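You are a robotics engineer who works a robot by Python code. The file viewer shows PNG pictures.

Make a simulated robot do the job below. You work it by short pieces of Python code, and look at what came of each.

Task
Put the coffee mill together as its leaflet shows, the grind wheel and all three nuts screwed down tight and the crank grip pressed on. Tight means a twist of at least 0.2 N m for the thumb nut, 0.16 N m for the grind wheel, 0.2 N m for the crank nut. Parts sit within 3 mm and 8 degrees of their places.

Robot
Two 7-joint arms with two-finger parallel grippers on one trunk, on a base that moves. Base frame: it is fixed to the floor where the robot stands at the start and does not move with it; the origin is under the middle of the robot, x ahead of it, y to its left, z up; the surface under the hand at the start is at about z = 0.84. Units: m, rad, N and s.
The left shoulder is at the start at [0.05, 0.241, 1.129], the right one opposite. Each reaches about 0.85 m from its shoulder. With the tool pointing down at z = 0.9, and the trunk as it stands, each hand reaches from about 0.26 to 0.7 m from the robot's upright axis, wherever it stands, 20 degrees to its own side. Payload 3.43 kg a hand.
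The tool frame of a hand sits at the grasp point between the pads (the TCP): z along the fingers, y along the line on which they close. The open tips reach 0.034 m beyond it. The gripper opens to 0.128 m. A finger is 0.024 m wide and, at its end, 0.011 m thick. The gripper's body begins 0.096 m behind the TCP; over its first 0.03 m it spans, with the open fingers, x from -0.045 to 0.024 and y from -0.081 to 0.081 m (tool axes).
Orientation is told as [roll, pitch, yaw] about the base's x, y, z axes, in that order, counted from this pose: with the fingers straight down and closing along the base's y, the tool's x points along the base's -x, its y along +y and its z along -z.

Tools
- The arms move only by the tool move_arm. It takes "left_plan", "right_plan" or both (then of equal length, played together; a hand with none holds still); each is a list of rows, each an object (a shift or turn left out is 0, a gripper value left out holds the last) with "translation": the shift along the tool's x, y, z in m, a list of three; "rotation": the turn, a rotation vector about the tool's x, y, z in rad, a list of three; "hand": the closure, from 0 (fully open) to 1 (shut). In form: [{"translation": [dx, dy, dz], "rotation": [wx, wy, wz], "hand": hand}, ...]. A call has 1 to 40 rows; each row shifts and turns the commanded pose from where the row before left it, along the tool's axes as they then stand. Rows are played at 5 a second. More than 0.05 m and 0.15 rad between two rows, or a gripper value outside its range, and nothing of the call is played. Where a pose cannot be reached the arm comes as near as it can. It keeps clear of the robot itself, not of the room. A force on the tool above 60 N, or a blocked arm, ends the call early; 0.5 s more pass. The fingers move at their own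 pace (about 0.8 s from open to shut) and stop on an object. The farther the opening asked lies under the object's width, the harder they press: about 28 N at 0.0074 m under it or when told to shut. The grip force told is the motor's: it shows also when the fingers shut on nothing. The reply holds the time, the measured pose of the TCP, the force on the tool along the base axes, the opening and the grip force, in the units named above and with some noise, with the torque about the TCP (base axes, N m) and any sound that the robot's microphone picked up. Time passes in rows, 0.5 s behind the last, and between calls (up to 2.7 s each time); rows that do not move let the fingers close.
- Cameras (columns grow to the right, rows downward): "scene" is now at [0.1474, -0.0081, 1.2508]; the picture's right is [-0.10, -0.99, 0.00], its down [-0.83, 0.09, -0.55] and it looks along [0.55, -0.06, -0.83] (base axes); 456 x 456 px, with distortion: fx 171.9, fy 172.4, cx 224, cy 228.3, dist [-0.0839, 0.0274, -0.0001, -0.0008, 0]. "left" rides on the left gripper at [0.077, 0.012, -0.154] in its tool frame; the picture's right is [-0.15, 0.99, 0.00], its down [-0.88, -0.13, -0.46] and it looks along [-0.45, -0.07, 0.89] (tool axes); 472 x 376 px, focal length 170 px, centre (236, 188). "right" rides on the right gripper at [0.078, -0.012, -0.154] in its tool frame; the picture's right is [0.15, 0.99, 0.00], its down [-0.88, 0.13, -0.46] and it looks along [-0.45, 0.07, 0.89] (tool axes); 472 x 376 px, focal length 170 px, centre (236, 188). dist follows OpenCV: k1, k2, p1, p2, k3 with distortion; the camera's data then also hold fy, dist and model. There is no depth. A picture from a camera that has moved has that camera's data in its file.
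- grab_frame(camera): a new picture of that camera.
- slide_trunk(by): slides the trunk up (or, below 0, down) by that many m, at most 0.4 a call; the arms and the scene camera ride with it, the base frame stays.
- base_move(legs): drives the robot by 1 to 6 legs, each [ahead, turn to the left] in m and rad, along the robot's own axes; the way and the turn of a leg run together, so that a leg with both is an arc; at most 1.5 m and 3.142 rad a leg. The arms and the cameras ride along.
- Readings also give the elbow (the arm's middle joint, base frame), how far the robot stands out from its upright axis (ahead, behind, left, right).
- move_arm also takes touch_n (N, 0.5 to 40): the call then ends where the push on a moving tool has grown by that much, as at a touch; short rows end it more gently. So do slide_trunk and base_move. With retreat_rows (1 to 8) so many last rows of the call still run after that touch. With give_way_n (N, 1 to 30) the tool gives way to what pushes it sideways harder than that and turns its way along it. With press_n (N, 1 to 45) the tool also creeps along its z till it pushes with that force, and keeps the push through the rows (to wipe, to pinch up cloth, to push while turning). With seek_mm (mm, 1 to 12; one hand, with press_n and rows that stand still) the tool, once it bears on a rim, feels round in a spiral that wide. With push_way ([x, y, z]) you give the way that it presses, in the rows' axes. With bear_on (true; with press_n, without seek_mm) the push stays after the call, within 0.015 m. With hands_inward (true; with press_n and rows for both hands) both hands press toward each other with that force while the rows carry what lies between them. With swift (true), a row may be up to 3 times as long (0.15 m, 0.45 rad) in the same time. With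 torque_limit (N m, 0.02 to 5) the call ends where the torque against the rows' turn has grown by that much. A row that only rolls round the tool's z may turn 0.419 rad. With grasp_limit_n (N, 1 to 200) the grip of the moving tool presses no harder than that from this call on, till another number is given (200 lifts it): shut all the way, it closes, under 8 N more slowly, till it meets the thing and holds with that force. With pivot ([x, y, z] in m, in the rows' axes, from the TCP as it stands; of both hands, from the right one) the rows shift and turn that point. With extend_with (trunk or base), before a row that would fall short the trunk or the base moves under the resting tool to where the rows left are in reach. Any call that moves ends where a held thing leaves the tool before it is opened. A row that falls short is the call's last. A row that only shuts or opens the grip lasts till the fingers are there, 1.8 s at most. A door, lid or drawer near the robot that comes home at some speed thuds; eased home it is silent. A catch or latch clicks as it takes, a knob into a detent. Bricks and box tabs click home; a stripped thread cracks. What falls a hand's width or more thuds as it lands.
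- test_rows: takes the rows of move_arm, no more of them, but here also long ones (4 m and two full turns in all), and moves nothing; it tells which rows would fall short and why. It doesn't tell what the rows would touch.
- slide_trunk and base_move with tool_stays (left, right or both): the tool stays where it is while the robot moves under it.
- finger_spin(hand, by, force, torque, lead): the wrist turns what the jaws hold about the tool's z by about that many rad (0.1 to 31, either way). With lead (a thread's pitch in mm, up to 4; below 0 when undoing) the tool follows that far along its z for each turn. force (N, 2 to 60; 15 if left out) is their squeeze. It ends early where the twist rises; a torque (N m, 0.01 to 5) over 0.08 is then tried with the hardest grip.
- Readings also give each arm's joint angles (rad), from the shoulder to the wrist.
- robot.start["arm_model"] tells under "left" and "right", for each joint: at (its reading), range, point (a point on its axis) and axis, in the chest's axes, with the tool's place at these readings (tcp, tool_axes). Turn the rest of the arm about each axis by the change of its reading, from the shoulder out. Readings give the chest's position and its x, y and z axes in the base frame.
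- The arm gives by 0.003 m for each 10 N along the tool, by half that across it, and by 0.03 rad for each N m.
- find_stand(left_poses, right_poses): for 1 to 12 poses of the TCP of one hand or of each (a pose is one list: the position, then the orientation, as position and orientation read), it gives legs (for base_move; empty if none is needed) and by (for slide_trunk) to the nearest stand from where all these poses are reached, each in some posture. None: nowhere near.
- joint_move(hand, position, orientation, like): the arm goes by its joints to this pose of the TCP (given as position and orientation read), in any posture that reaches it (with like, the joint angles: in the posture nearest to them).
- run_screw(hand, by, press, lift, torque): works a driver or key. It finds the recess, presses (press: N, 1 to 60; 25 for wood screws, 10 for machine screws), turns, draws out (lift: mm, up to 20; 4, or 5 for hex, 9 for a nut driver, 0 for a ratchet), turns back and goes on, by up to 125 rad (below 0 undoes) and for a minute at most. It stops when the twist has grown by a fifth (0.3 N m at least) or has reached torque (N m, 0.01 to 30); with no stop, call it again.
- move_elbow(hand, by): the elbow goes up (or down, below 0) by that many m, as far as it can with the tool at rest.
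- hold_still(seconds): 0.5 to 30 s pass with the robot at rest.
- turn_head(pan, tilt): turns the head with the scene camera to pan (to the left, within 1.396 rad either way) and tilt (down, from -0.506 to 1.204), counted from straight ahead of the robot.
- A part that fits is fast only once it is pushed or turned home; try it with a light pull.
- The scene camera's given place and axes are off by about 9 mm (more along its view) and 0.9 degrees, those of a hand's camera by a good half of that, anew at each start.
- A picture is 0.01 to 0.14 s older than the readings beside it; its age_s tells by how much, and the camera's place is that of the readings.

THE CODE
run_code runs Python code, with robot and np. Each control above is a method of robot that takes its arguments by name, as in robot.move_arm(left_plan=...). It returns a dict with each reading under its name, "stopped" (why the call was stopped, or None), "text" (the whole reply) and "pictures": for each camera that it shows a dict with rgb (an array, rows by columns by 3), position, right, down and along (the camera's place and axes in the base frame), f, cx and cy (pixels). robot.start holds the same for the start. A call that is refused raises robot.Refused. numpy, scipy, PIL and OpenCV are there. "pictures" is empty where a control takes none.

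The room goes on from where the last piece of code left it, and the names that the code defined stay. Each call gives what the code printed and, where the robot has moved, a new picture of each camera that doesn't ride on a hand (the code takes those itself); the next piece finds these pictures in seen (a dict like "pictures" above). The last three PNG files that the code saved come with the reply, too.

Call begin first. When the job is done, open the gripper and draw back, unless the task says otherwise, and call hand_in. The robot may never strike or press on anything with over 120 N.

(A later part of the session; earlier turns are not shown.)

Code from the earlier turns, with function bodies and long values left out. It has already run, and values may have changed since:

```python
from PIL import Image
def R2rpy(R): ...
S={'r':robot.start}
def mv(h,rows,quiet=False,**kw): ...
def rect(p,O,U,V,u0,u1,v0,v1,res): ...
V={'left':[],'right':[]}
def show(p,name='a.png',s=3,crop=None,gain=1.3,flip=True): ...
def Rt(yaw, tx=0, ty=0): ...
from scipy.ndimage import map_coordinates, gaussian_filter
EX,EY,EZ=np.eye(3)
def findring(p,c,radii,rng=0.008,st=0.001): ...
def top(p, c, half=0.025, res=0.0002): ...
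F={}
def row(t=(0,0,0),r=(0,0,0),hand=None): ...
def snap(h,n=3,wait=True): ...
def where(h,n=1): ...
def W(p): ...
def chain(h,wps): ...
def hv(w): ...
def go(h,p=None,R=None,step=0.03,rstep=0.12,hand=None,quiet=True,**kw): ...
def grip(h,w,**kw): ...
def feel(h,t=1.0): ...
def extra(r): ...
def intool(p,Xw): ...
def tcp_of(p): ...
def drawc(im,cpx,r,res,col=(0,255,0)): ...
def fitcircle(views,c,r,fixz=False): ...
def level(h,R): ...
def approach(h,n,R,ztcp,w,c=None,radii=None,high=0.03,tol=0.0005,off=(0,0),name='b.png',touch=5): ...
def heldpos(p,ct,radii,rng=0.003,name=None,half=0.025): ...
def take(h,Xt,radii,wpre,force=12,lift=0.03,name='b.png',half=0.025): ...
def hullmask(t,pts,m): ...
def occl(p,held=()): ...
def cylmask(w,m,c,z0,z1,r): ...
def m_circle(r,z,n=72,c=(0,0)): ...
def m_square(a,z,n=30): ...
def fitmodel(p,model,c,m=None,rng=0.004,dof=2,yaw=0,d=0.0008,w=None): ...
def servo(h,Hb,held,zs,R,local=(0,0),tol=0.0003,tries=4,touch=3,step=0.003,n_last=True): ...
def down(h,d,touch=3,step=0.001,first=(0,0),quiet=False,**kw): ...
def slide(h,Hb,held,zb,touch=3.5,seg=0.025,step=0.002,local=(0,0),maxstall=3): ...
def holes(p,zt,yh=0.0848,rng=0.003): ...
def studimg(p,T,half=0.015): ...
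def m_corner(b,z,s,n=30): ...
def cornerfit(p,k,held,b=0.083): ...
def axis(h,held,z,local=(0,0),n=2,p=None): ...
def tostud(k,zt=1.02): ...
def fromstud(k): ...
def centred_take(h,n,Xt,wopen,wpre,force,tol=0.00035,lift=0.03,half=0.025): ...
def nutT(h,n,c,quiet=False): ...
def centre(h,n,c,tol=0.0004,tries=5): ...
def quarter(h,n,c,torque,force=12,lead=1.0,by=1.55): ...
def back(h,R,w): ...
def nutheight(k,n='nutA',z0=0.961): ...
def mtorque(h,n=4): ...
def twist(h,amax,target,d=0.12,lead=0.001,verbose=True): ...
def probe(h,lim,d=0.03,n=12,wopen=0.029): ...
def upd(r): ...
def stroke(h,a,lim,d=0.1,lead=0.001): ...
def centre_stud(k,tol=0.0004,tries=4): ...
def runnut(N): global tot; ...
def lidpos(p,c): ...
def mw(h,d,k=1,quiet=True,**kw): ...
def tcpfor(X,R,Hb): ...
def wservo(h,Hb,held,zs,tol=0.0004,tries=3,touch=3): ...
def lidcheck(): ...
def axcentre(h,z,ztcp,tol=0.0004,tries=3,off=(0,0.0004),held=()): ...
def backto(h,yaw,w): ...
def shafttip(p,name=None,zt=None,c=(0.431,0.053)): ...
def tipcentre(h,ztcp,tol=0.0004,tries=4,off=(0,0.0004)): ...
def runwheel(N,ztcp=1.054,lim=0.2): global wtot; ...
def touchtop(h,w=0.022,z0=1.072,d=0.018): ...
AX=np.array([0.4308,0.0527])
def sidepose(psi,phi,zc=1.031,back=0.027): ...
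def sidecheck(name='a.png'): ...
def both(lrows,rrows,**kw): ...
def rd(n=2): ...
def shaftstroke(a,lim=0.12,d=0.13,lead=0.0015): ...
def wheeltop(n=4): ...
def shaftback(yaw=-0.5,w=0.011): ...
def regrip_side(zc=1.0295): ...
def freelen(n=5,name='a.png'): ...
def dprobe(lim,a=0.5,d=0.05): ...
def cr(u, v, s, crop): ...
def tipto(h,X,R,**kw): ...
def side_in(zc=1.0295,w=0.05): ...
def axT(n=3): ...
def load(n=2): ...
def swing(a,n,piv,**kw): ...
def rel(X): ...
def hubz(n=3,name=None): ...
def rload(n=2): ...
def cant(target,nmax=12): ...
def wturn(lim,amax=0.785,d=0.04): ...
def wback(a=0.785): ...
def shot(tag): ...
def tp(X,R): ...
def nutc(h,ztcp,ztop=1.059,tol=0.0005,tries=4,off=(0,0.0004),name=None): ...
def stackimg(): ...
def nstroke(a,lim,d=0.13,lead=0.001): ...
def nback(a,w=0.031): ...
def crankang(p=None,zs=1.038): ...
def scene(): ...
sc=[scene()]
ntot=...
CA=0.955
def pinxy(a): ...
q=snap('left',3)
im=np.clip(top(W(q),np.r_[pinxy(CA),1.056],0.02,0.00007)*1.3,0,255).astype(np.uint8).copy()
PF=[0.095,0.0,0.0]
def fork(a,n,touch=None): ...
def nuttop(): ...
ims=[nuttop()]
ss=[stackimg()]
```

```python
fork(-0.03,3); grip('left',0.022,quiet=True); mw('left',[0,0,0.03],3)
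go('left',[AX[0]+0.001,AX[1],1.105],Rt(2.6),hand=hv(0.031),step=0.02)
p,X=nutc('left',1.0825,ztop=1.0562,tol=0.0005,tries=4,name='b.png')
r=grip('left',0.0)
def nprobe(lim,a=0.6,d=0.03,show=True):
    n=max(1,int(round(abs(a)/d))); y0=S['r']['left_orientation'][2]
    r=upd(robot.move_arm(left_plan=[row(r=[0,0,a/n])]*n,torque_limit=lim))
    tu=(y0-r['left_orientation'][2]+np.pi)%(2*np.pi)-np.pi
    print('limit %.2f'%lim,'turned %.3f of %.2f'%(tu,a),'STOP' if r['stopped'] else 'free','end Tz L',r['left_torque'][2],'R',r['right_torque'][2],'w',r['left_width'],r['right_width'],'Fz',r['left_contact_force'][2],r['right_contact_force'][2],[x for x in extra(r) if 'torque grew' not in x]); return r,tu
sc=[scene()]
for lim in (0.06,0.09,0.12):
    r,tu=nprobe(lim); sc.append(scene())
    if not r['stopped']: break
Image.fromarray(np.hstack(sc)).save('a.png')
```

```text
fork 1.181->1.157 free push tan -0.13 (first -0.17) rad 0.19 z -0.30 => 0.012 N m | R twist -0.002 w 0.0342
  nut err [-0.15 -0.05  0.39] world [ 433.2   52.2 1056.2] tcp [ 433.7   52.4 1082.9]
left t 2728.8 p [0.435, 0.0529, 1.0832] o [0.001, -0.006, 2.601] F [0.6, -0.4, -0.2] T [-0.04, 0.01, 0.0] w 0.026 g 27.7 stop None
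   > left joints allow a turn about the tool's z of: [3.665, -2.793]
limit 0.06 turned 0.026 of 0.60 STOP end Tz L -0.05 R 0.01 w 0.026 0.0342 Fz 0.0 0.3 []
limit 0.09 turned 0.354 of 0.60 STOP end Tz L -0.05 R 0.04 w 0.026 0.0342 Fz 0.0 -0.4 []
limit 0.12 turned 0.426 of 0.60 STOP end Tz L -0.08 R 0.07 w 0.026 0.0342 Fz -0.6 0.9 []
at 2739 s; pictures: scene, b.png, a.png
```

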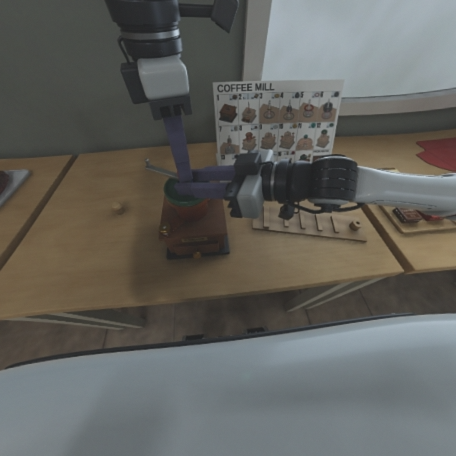

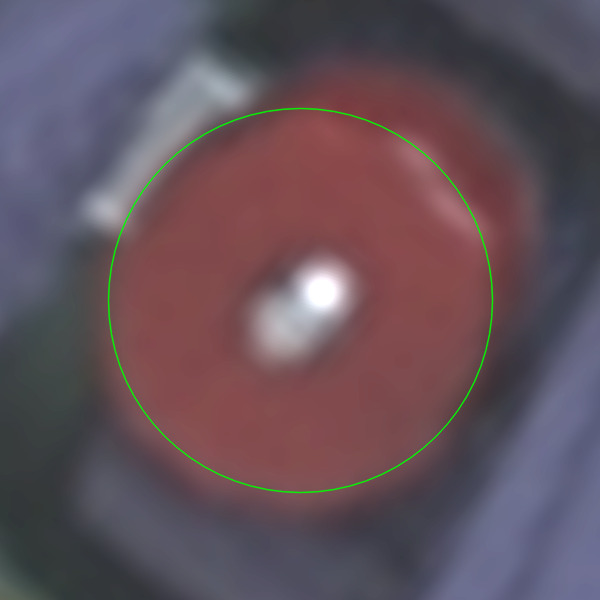

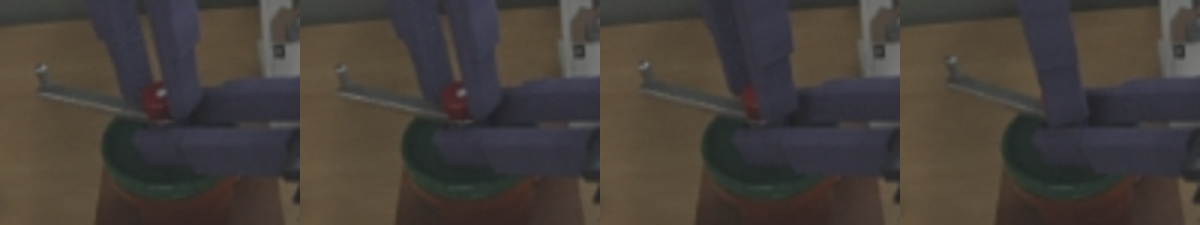

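```python
sc=[]
for lim in (0.12,0.15,0.18):
    grip('left',0.030,quiet=True); grip('left',0.0,quiet=True); m=rd(2); print('   zero Tz L %.3f R %.3f'%(m[5],m[11]),'yaw',S['r']['left_orientation'][2])
    r,tu=nprobe(lim); sc.append(scene())
    if not r['stopped']: break
Image.fromarray(np.hstack(sc)).save('a.png'); Image.fromarray(stackimg()).save('b.png')
```

```text
zero Tz L -0.005 R 0.020 yaw 1.804
limit 0.12 turned 0.044 of 0.60 STOP end Tz L -0.06 R 0.01 w 0.0261 0.0342 Fz -0.3 -0.1 []
   zero Tz L -0.005 R 0.020 yaw 1.761
limit 0.15 turned 0.250 of 0.60 STOP end Tz L -0.07 R 0.07 w 0.0258 0.0342 Fz -0.3 0.3 []
   zero Tz L 0.000 R -0.025 yaw 1.515
limit 0.18 turned 0.371 of 0.60 STOP end Tz L -0.04 R 0.03 w 0.0259 0.0342 Fz 0.2 0.6 []
at 2757 s; pictures: scene, a.png, b.png
```

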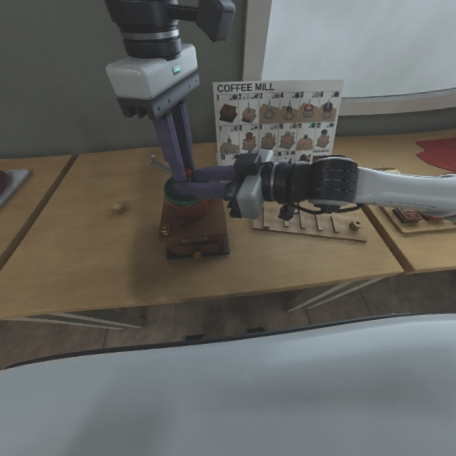

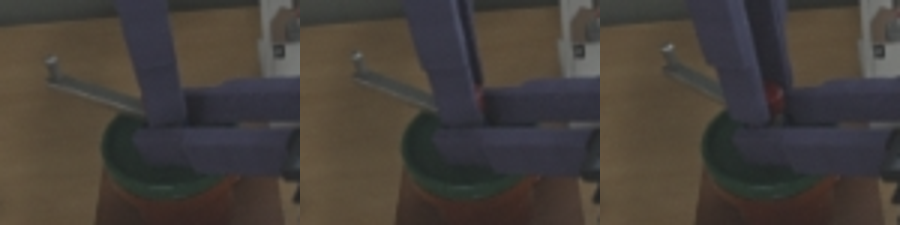

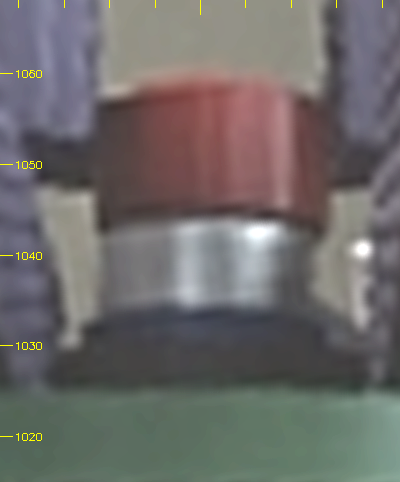

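```python
grip('left',0.031,quiet=True); mw('left',[0,0,0.027],3)
def findpin(a0,z=1.056,name='a.png'):
    go('left',np.r_[pinxy(a0),1.11],Rt(a0),hand=hv(0.03),step=0.02)
    q=snap('left',3); w=W(q)
    # arm direction from its two bright edges
    best=[]
    for a in np.arange(a0-0.3,a0+0.3,0.004):
        d=np.array([np.cos(a),np.sin(a),0]); l=np.cross(EZ,d)
        im=rect(w,np.r_[AX+[0.001,0.0],1.038],l,d,-0.012,0.012,0.052,0.085,0.001); sat=(im.max(2)-im.min(2))/(im.max(2)+5); pr=sat.mean(0)
        best.append((np.r_[pr[:3],pr[-3:]].mean()-pr[7:17].mean(),a))
    a=max(best)[1]; 
    im=np.clip(top(w,np.r_[pinxy(a),z],0.02,0.00007)*1.3,0,255).astype(np.uint8).copy(); drawc(im,(285,285),0.004,0.00007); Image.fromarray(im).save(name)
    print('crank at %.3f'%a,max(best)[0]); return a
CA=findpin(0.75)
```

```text
crank at 0.854 0.2344894840809817
at 2761 s; pictures: scene, a.png
```

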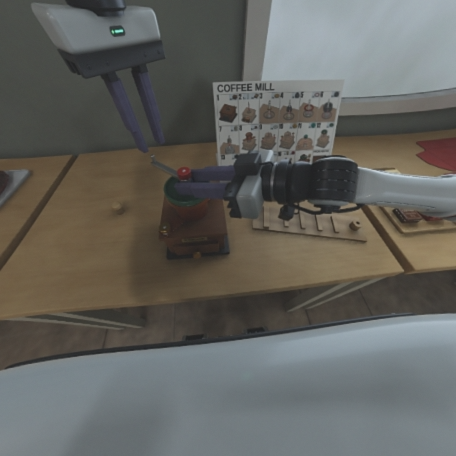

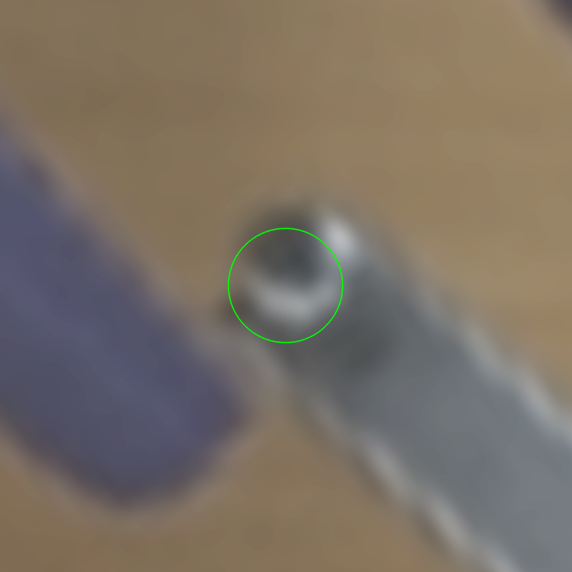

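```python
CA=0.845
go('left',np.r_[pinxy(CA),1.10],Rt(CA),hand=hv(0.02),step=0.02)
go('left',np.r_[pinxy(CA),1.077],Rt(CA),step=0.005,touch_n=3,hand=hv(0.014))
ims=[nuttop()]; ss=[stackimg()]
for i in range(3):
    r=fork(0.075,8,touch=5); ims.append(nuttop()); ss.append(stackimg())
    if r['stopped']: break
Image.fromarray(np.hstack(ims)).save('a.png'); Image.fromarray(np.hstack(ss)).save('b.png')
```

```text
fork 0.842->0.914 free push tan -2.21 (first -1.49) rad 0.75 z -0.02 => 0.210 N m | R twist 0.219 w 0.0342
fork 0.914->0.995 free push tan -2.25 (first -3.05) rad -0.32 z -0.26 => 0.213 N m | R twist 0.197 w 0.0342
fork 0.993->1.062 free push tan -2.26 (first -2.57) rad 0.57 z -0.39 => 0.214 N m | R twist 0.201 w 0.0342
at 2776 s; pictures: scene, a.png, b.png
```

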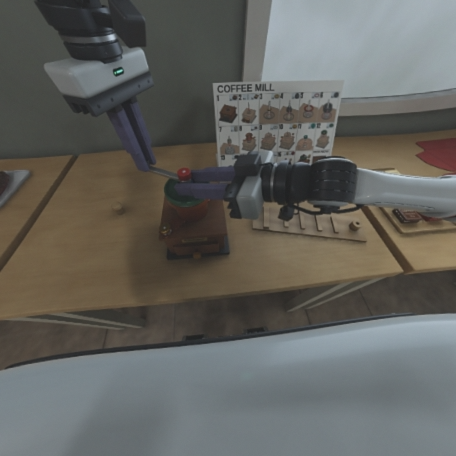

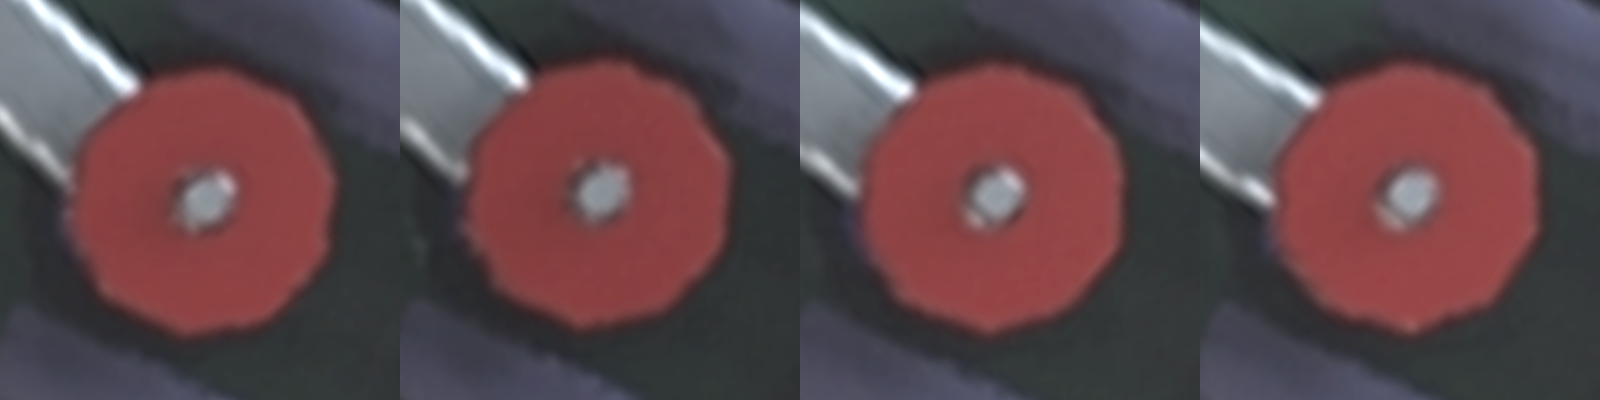

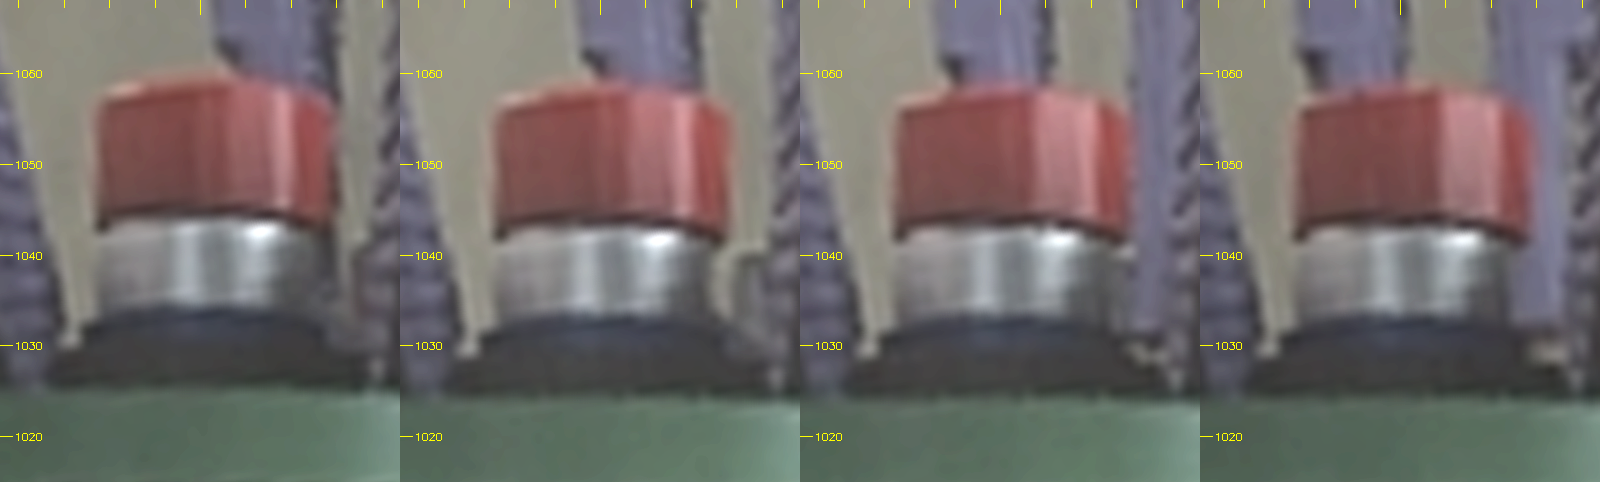

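```python
ims=[]
for i in range(6):
    r=fork(0.08,8,touch=5)
    if i%2: ims.append(nuttop())
    if r['stopped']: break
Image.fromarray(np.hstack(ims)).save('a.png')
q=snap('left',2); show(q,'b.png',4,crop=(156,20,316,220))
```

```text
fork 1.059->1.147 free push tan -1.77 (first -2.47) rad -0.77 z 0.06 => 0.168 N m | R twist 0.165 w 0.0342
fork 1.149->1.225 free push tan -1.60 (first -2.50) rad 0.76 z 0.09 => 0.152 N m | R twist 0.109 w 0.0342
fork 1.225->1.306 free push tan -1.83 (first -1.11) rad 0.31 z 0.07 => 0.174 N m | R twist 0.131 w 0.0342
fork 1.306->1.386 free push tan -1.50 (first -2.69) rad -0.17 z -0.47 => 0.143 N m | R twist 0.106 w 0.0342
fork 1.386->1.468 free push tan -1.01 (first -2.29) rad -0.19 z -0.08 => 0.096 N m | R twist 0.065 w 0.0342
fork 1.464->1.541 free push tan -1.44 (first -1.11) rad -0.15 z -0.05 => 0.137 N m | R twist 0.169 w 0.0342
at 2796 s; pictures: scene, a.png, b.png
```

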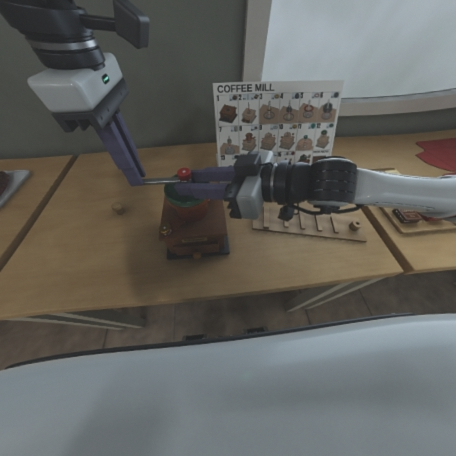

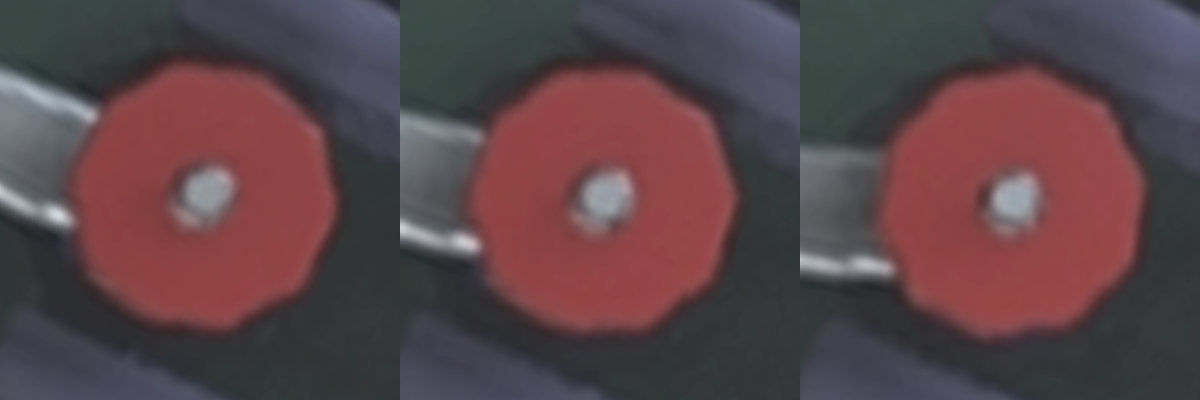

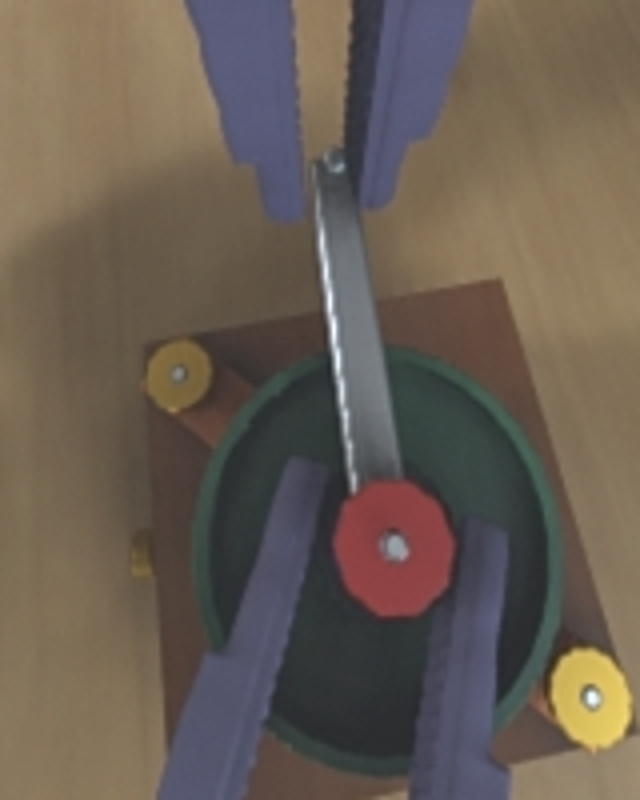

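```python
def nutphase(q=None,z=1.0562,n=10):
    q=snap('left',4) if q is None else q; w=W(q); X,sc=findring(w,np.r_[AX+[0.001,0],z],[0.0128],rng=0.003)
    an=np.linspace(0,2*np.pi,180,endpoint=False); rr=np.arange(0.010,0.0156,0.0001); res=0.0001
    im=top(w,X,0.02,res); red=(im[...,0]-im[...,1])/(im.sum(2)+30); R=[]
    for a in an:
        v=map_coordinates(red,[(0.02-rr*np.cos(a))/res,(0.02-rr*np.sin(a))/res],order=1); v=(v-v.min())/(v.max()-v.min()+1e-9); R.append(rr[0]+v.sum()*0.0001)
    c=(np.array(R)*np.exp(1j*n*an)).mean(); return np.angle(c)/n,abs(c)*2000
print('nut phase',nutphase(),nutphase(n=12))
fork(-0.03,3); grip('left',0.022,quiet=True); mw('left',[0,0,0.03],3)
go('left',[AX[0]+0.002,AX[1],1.105],Rt(3.6),hand=hv(0.031),step=0.02)
p,X=nutc('left',1.0825,ztop=1.0562,tol=0.0005,tries=4)
r=grip('left',0.0)
TH0=0.87+S['r']['left_orientation'][2]
def theta(): return TH0-(S['r']['left_orientation'][2]%(2*np.pi))
TH0=0.87+(S['r']['left_orientation'][2]%(2*np.pi))
def nsweep(lims,a=0.7):
    out=[]
    for lim in lims:
        m=rd(2); r,tu=nprobe(lim,a); print('      zero was %.3f  theta %.3f'%(m[5],theta())); out.append((lim,round(theta(),3)))
        if not r['stopped']: break
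    return out
pass2=nsweep([0.12,0.15,0.18,0.21,0.24,0.27])
```

```text
nut phase (np.float64(-0.16520238322017222), np.float64(0.38078314683934944)) (np.float64(0.24297385439955455), np.float64(0.2347178814592168))
fork 1.543->1.519 free push tan -0.01 (first 0.13) rad -0.14 z -0.06 => 0.001 N m | R twist 0.004 w 0.0342
  nut err [-0.1   0.5   0.62] world [ 433.5   51.4 1056.2] tcp [ 433.2   52.2 1083.1]
left t 2810.9 p [0.4328, 0.0524, 1.0829] o [-0.004, 0.001, -2.692] F [-0.4, 0.4, 0.4] T [-0.03, 0.02, 0.02] w 0.0245 g 27.9 stop None
   > left joints allow a turn about the tool's z of: [4.712, -1.92]
limit 0.12 turned 0.021 of 0.70 STOP end Tz L 0.02 R -0.02 w 0.0244 0.0342 Fz -0.5 -0.1 []
      zero was 0.005  theta 0.891
limit 0.15 turned 0.438 of 0.70 STOP end Tz L 0.04 R -0.03 w 0.0244 0.0342 Fz 0.5 0.4 []
      zero was 0.045  theta 1.329
limit 0.18 turned 0.284 of 0.70 STOP end Tz L -0.05 R 0.02 w 0.0243 0.0342 Fz 0.1 0.2 []
      zero was 0.060  theta 1.613
limit 0.21 turned 0.029 of 0.70 STOP end Tz L -0.07 R 0.08 w 0.0243 0.0342 Fz 0.1 0.8 []
      zero was -0.020  theta 1.642
limit 0.24 turned 0.144 of 0.70 STOP end Tz L -0.07 R 0.06 w 0.024 0.0342 Fz 0.5 -0.3 []
      zero was -0.020  theta 1.784
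limit 0.27 turned 0.549 of 0.70 STOP end Tz L -0.01 R 0.0 w 0.024 0.0342 Fz -0.5 0.3 []
      zero was -0.045  theta 2.332
at 2835 s; pictures: scene
```

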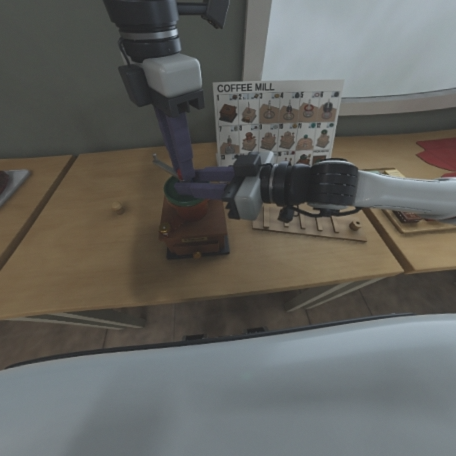

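```python
grip('right',0.055,quiet=True)
print(rd(2)[:6]); z0=where('left')[0][2]
def spin(lims,a):
    for lim in lims:
        r,tu=nprobe(lim,a,d=0.04)
        if not r['stopped']: break
print('free'); spin([0.04,0.07],-0.24)
for i in range(6):
    r=mv('left',[row([0,0,0.0012]),row(),row()],quiet=True); print(round(r['left_position'][2]-z0,4),r.get('left_mean force'))
    if r['left_mean force'][2]>11: break
print('pressed'); r,tu=nprobe(0.05,0.24,d=0.04); print(rd(1)[:6])
```

```text
[-0.415  0.135 -0.035  0.005 -0.005 -0.015]
free
limit 0.04 turned -0.239 of -0.24 free end Tz L 0.02 R -0.02 w 0.024 0.0554 Fz -0.2 -0.1 []
0.0005 [-0.24, -0.19, 2.15]
0.0005 [-0.51, 0.2, 4.54]
0.0005 [-0.32, 0.84, 6.69]
0.0002 [-0.21, 0.82, 10.15]
0.0001 [-0.62, 0.79, 11.73]
pressed
limit 0.05 turned 0.016 of 0.24 STOP end Tz L 0.0 R -0.01 w 0.024 0.0554 Fz 0.9 0.5 []
[-1.63  0.38  0.49  0.01  0.1  -0.02]
at 2843 s; pictures: scene
```

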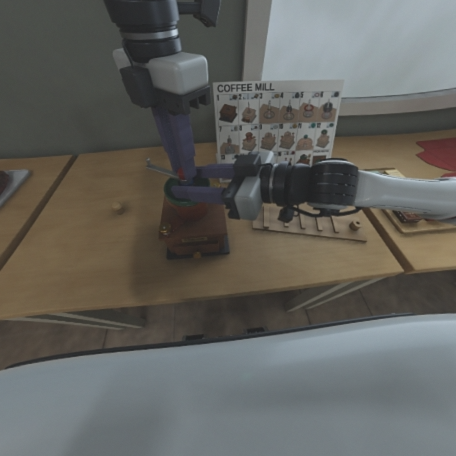

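```python
m=rd(2); print(np.round(m,3)); print(S['r']['left_position'],S['r']['left_orientation'],S['r']['left_width'],S['r']['right_width'])
def pspin(press,lim,a=0.15,d=0.03,pre=8):
    n=max(1,int(round(abs(a)/d))); y0=S['r']['left_orientation'][2]
    kw={} if lim is None else dict(torque_limit=lim)
    r=upd(robot.move_arm(left_plan=[row()]*pre+[row(r=[0,0,a/n])]*n,press_n=press,**kw))
    tu=(y0-r['left_orientation'][2]+np.pi)%(2*np.pi)-np.pi
    print('press',press,'limit',lim,'turned %.3f of %.2f'%(tu,a),'STOP' if r['stopped'] else 'free','T',r['left_torque'],'F',r['left_contact_force'],'z',r['left_position'][2],'yaw',r['left_orientation'][2],'w',r['left_width'])
    return r
r=pspin(10,0.08)
print(r['text'])
```

```text
[-2.04   0.765 -0.1   -0.01   0.14   0.02   0.11  -0.005 -0.31   0.015
 -0.02  -0.04 ]
[0.4339, 0.0527, 1.0833] [0.009, 0.007, 2.353] 0.024 0.0554
press 10 limit 0.08 turned 0.145 of 0.15 free T [0.04, 0.16, 0.06] F [-3.1, 1.2, 11.3] z 1.0832 yaw 2.208 w 0.024
clock: 2847.6
left_position: [0.4334, 0.0523, 1.0832]
left_orientation: [0.006, 0.013, 2.208]
left_contact_force: [-3.1, 1.2, 11.3]
left_torque: [0.04, 0.16, 0.06]
left_width: 0.024
left_finger_force: 28.0
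left_joint angles: [2.112, 0.34, -1.684, 1.538, -1.061, 1.648, 0.258]
left_elbow: [0.3069, 0.3263, 1.2807]
right_position: [0.4201, 0.0315, 1.0356]
right_orientation: [0.018, -1.269, 1.041]
right_contact_force: [0.0, 0.0, 0.0]
right_torque: [0.02, 0.0, 0.0]
right_width: 0.0554
right_finger_force: 0.1
right_joint angles: [1.265, 0.84, -1.347, 2.347, -2.47, 0.597, -2.349]
right_elbow: [0.2611, -0.4614, 1.0688]
left joints allow a turn about the tool's z of: [3.316, -3.316]
trunk travel left (down, up): [-0.301, 0.1]
robot x, y, heading: [-0.0003, -0.0011, 0.005]
stands out: [0.5, 0.28, 0.387, 0.523]
chest position: [-0.0005, 0.0005, 1.13]
chest axes: [[1.0, 0.0, 0.0011], [0.0, 1.0, -0.0001], [-0.0011, 0.0001, 1.0]]
head pan, tilt: [-0.103, 0.983]
at 2848 s; pictures: scene
```

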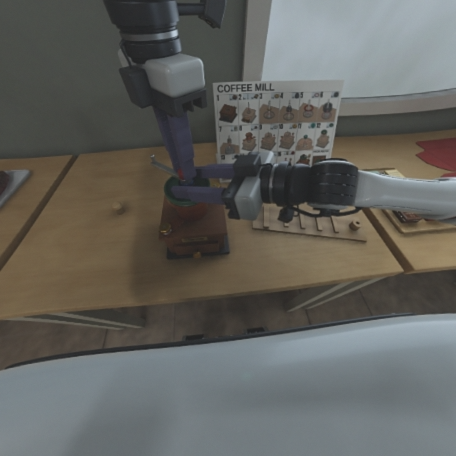

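```python
m=rd(3); print('zero',np.round(m[:6],3))
r=pspin(25,0.16,-0.24)
m=rd(3); print('after',np.round(m[:6],3))
```

```text
zero [-2.513  1.063 10.937  0.033  0.153  0.01 ]
press 25 limit 0.16 turned -0.237 of -0.24 free T [0.05, 0.06, -0.11] F [-1.4, 1.3, 25.6] z 1.0814 yaw 2.441 w 0.024
after [-1.297  1.177 26.123  0.05   0.02   0.02 ]
at 2855 s; pictures: scene
```

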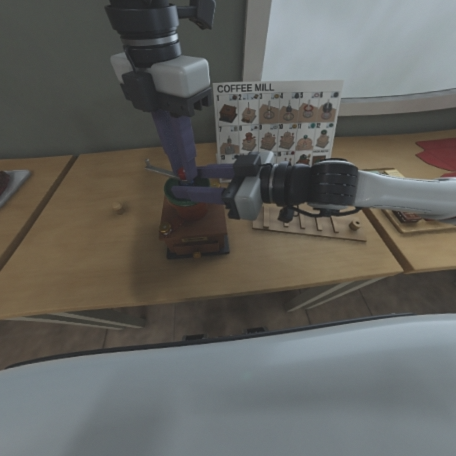

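```python
mw('left',[0,0,0.006],3); m=rd(2); print(np.round(m[:6],3), S['r']['left_position'])
import os,glob
print(os.getcwd()); print([(f,os.path.getsize(f)) for f in sorted(glob.glob('*.png'),key=os.path.getmtime)])
print({k:len(v) for k,v in V.items()})
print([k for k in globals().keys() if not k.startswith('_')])
print(F)
```

```text
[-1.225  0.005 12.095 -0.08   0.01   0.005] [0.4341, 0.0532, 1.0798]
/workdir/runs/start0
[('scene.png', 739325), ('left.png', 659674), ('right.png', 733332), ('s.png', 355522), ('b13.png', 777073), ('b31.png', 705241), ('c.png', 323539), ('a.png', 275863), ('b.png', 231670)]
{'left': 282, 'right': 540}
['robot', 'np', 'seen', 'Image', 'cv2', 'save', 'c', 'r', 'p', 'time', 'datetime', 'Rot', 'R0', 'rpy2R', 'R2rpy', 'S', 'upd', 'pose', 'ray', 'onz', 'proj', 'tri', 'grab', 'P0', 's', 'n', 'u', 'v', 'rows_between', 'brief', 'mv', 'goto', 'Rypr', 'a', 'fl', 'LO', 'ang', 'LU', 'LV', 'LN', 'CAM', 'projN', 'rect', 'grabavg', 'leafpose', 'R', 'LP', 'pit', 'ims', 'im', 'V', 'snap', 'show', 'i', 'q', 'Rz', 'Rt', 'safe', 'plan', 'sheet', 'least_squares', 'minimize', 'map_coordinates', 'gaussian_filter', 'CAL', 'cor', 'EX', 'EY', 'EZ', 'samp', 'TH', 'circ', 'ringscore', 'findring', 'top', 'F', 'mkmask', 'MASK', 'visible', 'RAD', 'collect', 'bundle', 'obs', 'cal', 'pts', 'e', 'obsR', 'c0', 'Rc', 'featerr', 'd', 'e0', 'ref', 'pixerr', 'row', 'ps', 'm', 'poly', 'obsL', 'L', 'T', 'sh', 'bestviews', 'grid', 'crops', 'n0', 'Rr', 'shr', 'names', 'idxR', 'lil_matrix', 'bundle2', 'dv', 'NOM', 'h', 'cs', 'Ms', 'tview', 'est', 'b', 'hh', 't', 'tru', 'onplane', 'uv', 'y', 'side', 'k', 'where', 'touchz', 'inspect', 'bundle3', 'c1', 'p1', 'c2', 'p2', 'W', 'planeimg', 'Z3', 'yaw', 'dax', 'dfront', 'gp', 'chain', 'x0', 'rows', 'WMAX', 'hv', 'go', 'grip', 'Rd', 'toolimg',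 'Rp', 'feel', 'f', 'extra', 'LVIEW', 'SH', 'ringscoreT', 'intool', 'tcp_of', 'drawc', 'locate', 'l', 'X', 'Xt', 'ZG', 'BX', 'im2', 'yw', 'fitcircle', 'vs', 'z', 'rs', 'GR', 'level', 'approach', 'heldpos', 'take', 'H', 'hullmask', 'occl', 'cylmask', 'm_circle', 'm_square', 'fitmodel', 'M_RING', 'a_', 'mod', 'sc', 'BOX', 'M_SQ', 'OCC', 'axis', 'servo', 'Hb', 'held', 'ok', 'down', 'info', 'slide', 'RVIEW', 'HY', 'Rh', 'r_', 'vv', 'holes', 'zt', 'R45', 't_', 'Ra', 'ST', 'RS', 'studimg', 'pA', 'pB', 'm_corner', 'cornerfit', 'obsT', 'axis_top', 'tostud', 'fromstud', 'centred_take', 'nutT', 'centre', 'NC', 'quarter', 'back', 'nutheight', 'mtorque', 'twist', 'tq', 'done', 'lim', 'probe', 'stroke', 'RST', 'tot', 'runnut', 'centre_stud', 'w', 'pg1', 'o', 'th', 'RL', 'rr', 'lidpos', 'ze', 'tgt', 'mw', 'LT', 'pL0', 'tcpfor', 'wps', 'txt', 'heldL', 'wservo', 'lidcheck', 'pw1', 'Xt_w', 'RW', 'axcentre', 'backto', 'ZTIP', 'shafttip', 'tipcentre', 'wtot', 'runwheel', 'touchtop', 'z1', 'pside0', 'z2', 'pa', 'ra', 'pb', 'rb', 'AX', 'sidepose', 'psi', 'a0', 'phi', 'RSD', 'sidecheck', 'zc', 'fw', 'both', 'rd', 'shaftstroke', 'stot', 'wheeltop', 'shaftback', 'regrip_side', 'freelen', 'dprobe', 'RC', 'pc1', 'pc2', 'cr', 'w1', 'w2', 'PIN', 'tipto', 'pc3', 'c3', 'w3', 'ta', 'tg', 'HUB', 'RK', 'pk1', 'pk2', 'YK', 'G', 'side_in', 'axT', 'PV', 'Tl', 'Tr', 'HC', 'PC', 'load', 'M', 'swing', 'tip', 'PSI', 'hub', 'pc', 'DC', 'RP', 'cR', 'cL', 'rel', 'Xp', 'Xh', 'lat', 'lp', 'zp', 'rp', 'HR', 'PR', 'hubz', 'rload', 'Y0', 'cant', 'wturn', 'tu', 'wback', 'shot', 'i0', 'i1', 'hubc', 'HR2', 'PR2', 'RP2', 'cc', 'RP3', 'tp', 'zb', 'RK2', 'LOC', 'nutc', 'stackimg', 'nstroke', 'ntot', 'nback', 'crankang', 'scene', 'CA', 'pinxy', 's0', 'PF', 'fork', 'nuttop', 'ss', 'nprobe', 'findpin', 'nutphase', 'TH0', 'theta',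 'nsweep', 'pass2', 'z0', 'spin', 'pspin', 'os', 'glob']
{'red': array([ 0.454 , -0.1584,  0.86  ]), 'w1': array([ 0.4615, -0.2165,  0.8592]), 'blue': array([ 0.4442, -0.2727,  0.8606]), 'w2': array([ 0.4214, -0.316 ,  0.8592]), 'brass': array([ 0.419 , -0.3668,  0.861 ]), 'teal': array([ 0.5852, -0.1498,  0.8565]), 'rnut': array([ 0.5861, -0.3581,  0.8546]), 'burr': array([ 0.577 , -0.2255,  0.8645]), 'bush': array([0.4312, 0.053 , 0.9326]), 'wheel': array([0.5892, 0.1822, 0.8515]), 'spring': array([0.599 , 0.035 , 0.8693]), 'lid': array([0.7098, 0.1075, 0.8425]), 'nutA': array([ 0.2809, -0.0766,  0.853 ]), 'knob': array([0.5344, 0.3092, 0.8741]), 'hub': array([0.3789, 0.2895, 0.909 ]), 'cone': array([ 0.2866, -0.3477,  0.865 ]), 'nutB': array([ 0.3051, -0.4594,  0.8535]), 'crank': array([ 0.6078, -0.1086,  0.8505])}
at 2857 s; pictures: scene
```

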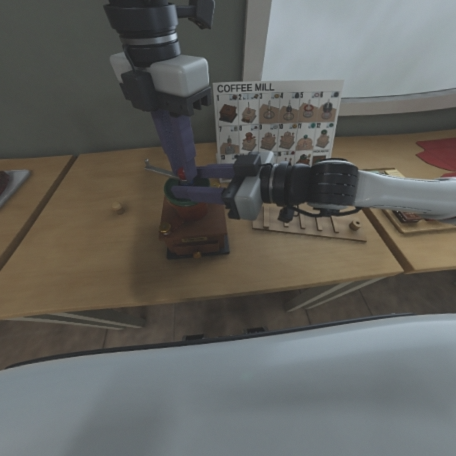

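```python
mw('left',[0,0,0.0035],2); m=rd(2); print(np.round(m,3), S['r']['left_position'])
Image.fromarray(stackimg()).save('a.png')
Image.open('b13.png').resize((1000,int(1000*Image.open('b13.png').height/Image.open('b13.png').width))).save('b.png')
Image.open('b31.png').resize((1000,int(1000*Image.open('b31.png').height/Image.open('b31.png').width))).save('c.png')
```

```text
[-1.645 -0.24   6.545 -0.165  0.     0.025  0.135  0.01  -0.14  -0.025
 -0.01  -0.005] [0.4342, 0.0534, 1.0798]
at 2859 s; pictures: scene, a.png, b.png, c.png
```

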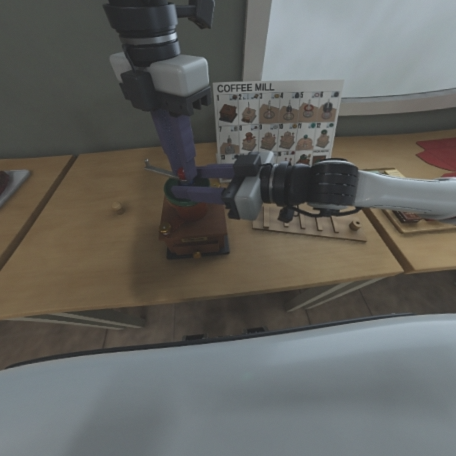

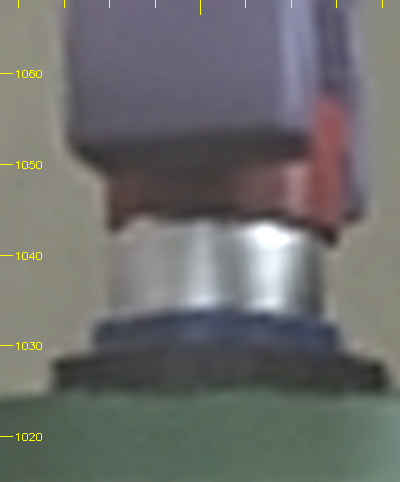

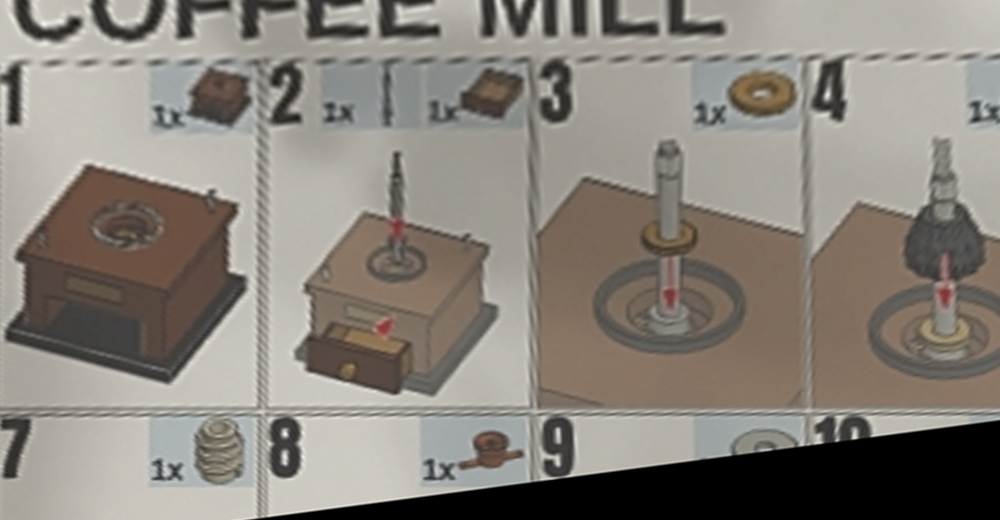

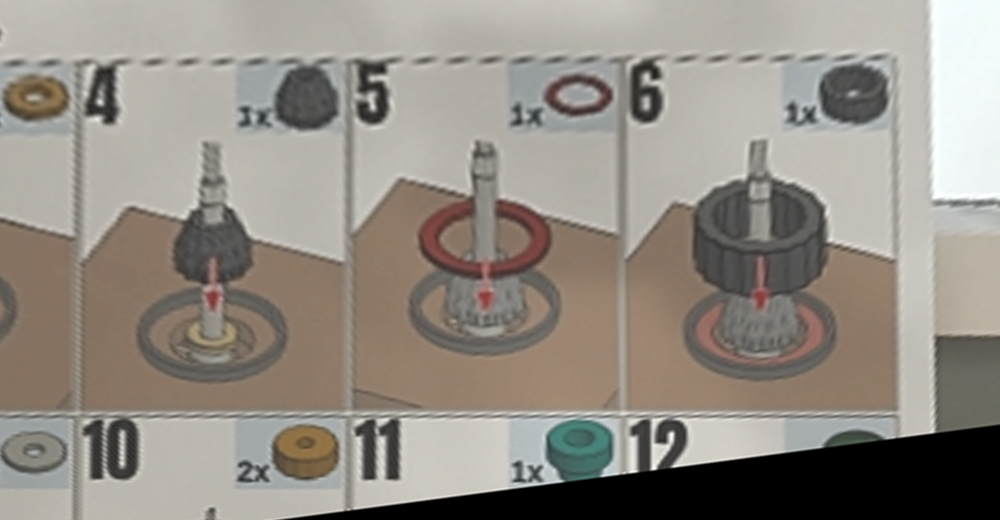

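```python
mw('left',[0,0,0.002],2); m=rd(1); print(np.round(m[:6],2))
grip('left',0.032,quiet=True); mv('left',[row()]*2,quiet=True); m=rd(1); print(np.round(m[:6],2),S['r']['left_position'])
go('left',[0.433,0.0525,1.112],None,step=0.01)
print(where('left')[0],S['r']['left_orientation'])
Image.fromarray(stackimg()).save('a.png'); Image.fromarray(nuttop()).save('b.png'); show(V['left'][-1],'c.png',2)
```

```text
[-1.59  0.09  2.73 -0.1  -0.07  0.  ]
[ 0.13 -0.18 -0.25 -0.02 -0.03 -0.01] [0.4345, 0.0523, 1.0782]
[0.433  0.0525 1.1126] [0.011, 0.004, 2.443]
at 2864 s; pictures: scene, a.png, b.png, c.png
```

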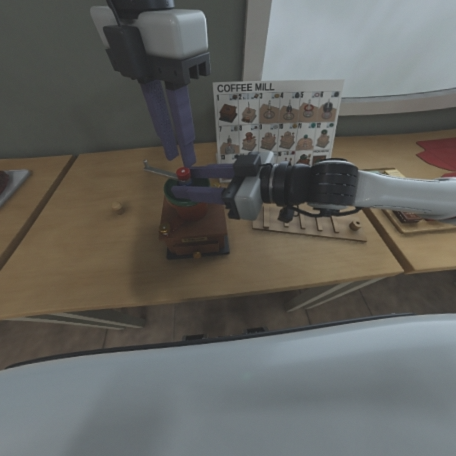

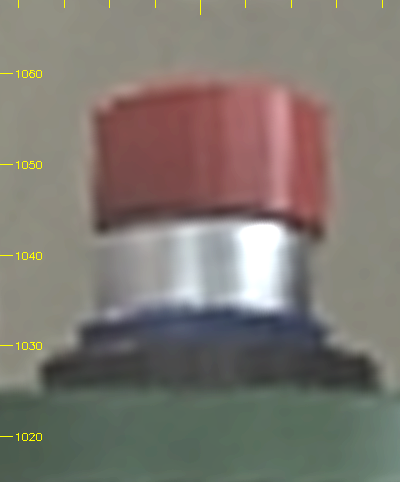

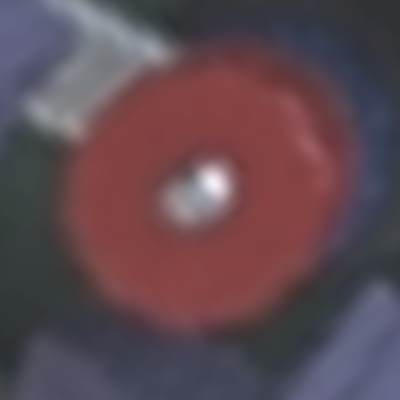

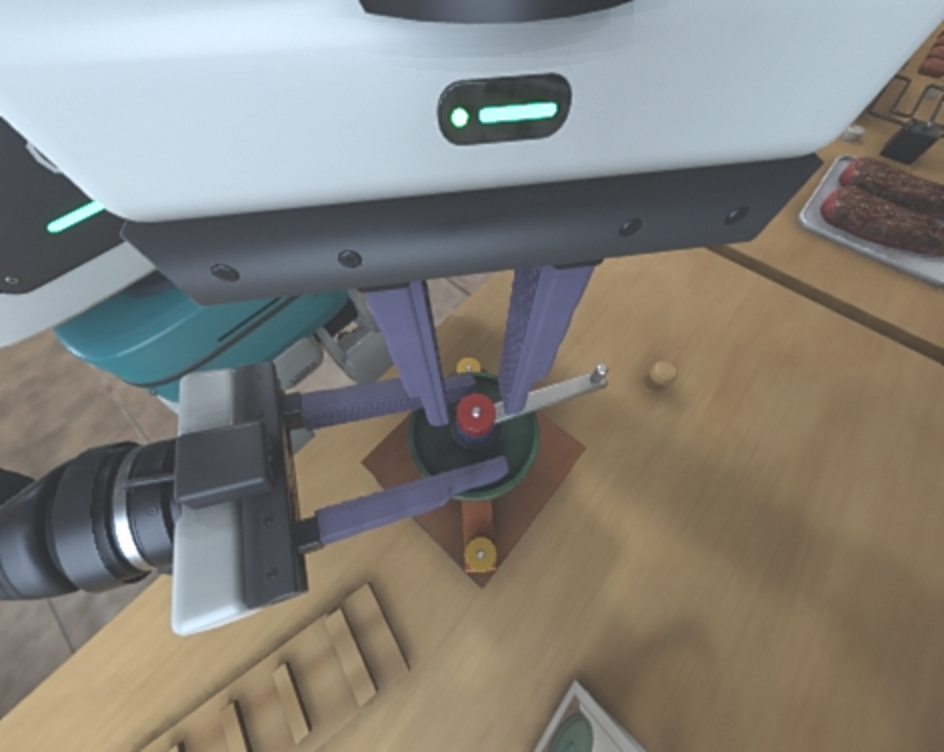

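```python
for seq in ([1.3,1.5,1.7,1.9],[0.9,0.7,0.5,0.3]):
    wps=[sidepose(ps,0.3,1.0295,0.023) for ps in seq]
    try:
        rows=chain('right',wps); r=robot.test_rows(right_plan=rows); print(seq,r['text'][:600])
    except Exception as e: print('err',e)
t,Ra=where('right'); print(t,R2rpy(Ra))
```

```text
[1.3, 1.5, 1.7, 1.9] every row is in reach
[0.9, 0.7, 0.5, 0.3] right hand would fall short: row 5, 6, 7, 8 (row 5: joint 4, 5 at its end (1 is at the shoulder); short by 0.002 m and 0.087 rad; another posture of the arm reaches the last pose; with extend_with the robot looks for a place from which the rows are in reach)
[0.4218 0.0322 1.0359] [ 0.0226 -1.2708  1.0371]
at 2864 s; pictures: scene
```

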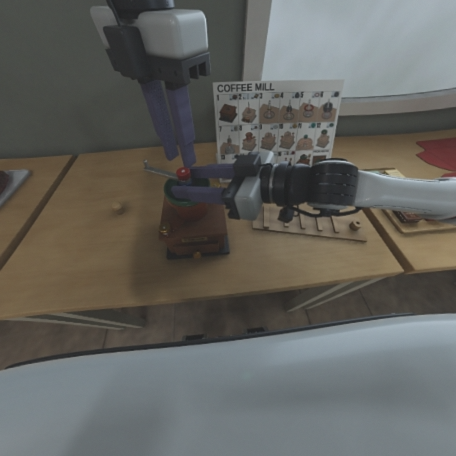

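```python
regrip_side()
m=rd(1); print(np.round(m,2))
p,X=nutc('left',1.108,ztop=1.0562,off=(0,0))
grip('left',0.0,quiet=True); mv('left',[row()]*3,quiet=True)
r,t=down('left',0.02,3,0.001)
print('tips at',t[2]-0.034)
Image.fromarray(stackimg()).save('b.png'); show(snap('left',2),'c.png',2)
```

```text
wheel dia 37.3 world [ 431.9   52.1 1026. ] tool [ 2.9  0.9 24.2]
wheel dia 37.3 world [ 431.9   52.1 1026. ] tool [ 2.9  0.9 24.2]
  centre line at the axis z 1.0290 s 0.0234
  right width 0.0366 [0.4, 0.6, -0.3]
[ 0.12 -0.15 -0.38  0.02 -0.01  0.02 -0.5  -0.06 -0.13  0.02 -0.02  0.  ]
  nut err [-0.24 -0.31 -0.18] world [ 433.2   53.  1056.2] tcp [ 433.4   53.1 1107.8]
down: tcp [0.4336 0.0535 1.0918] F [-0.4, 0.5, 1.1] T [0.0, -0.01, -0.04] w 0.0001 STOP []
tips at 1.05781961153945
at 2879 s; pictures: scene, a.png, b.png, c.png
```

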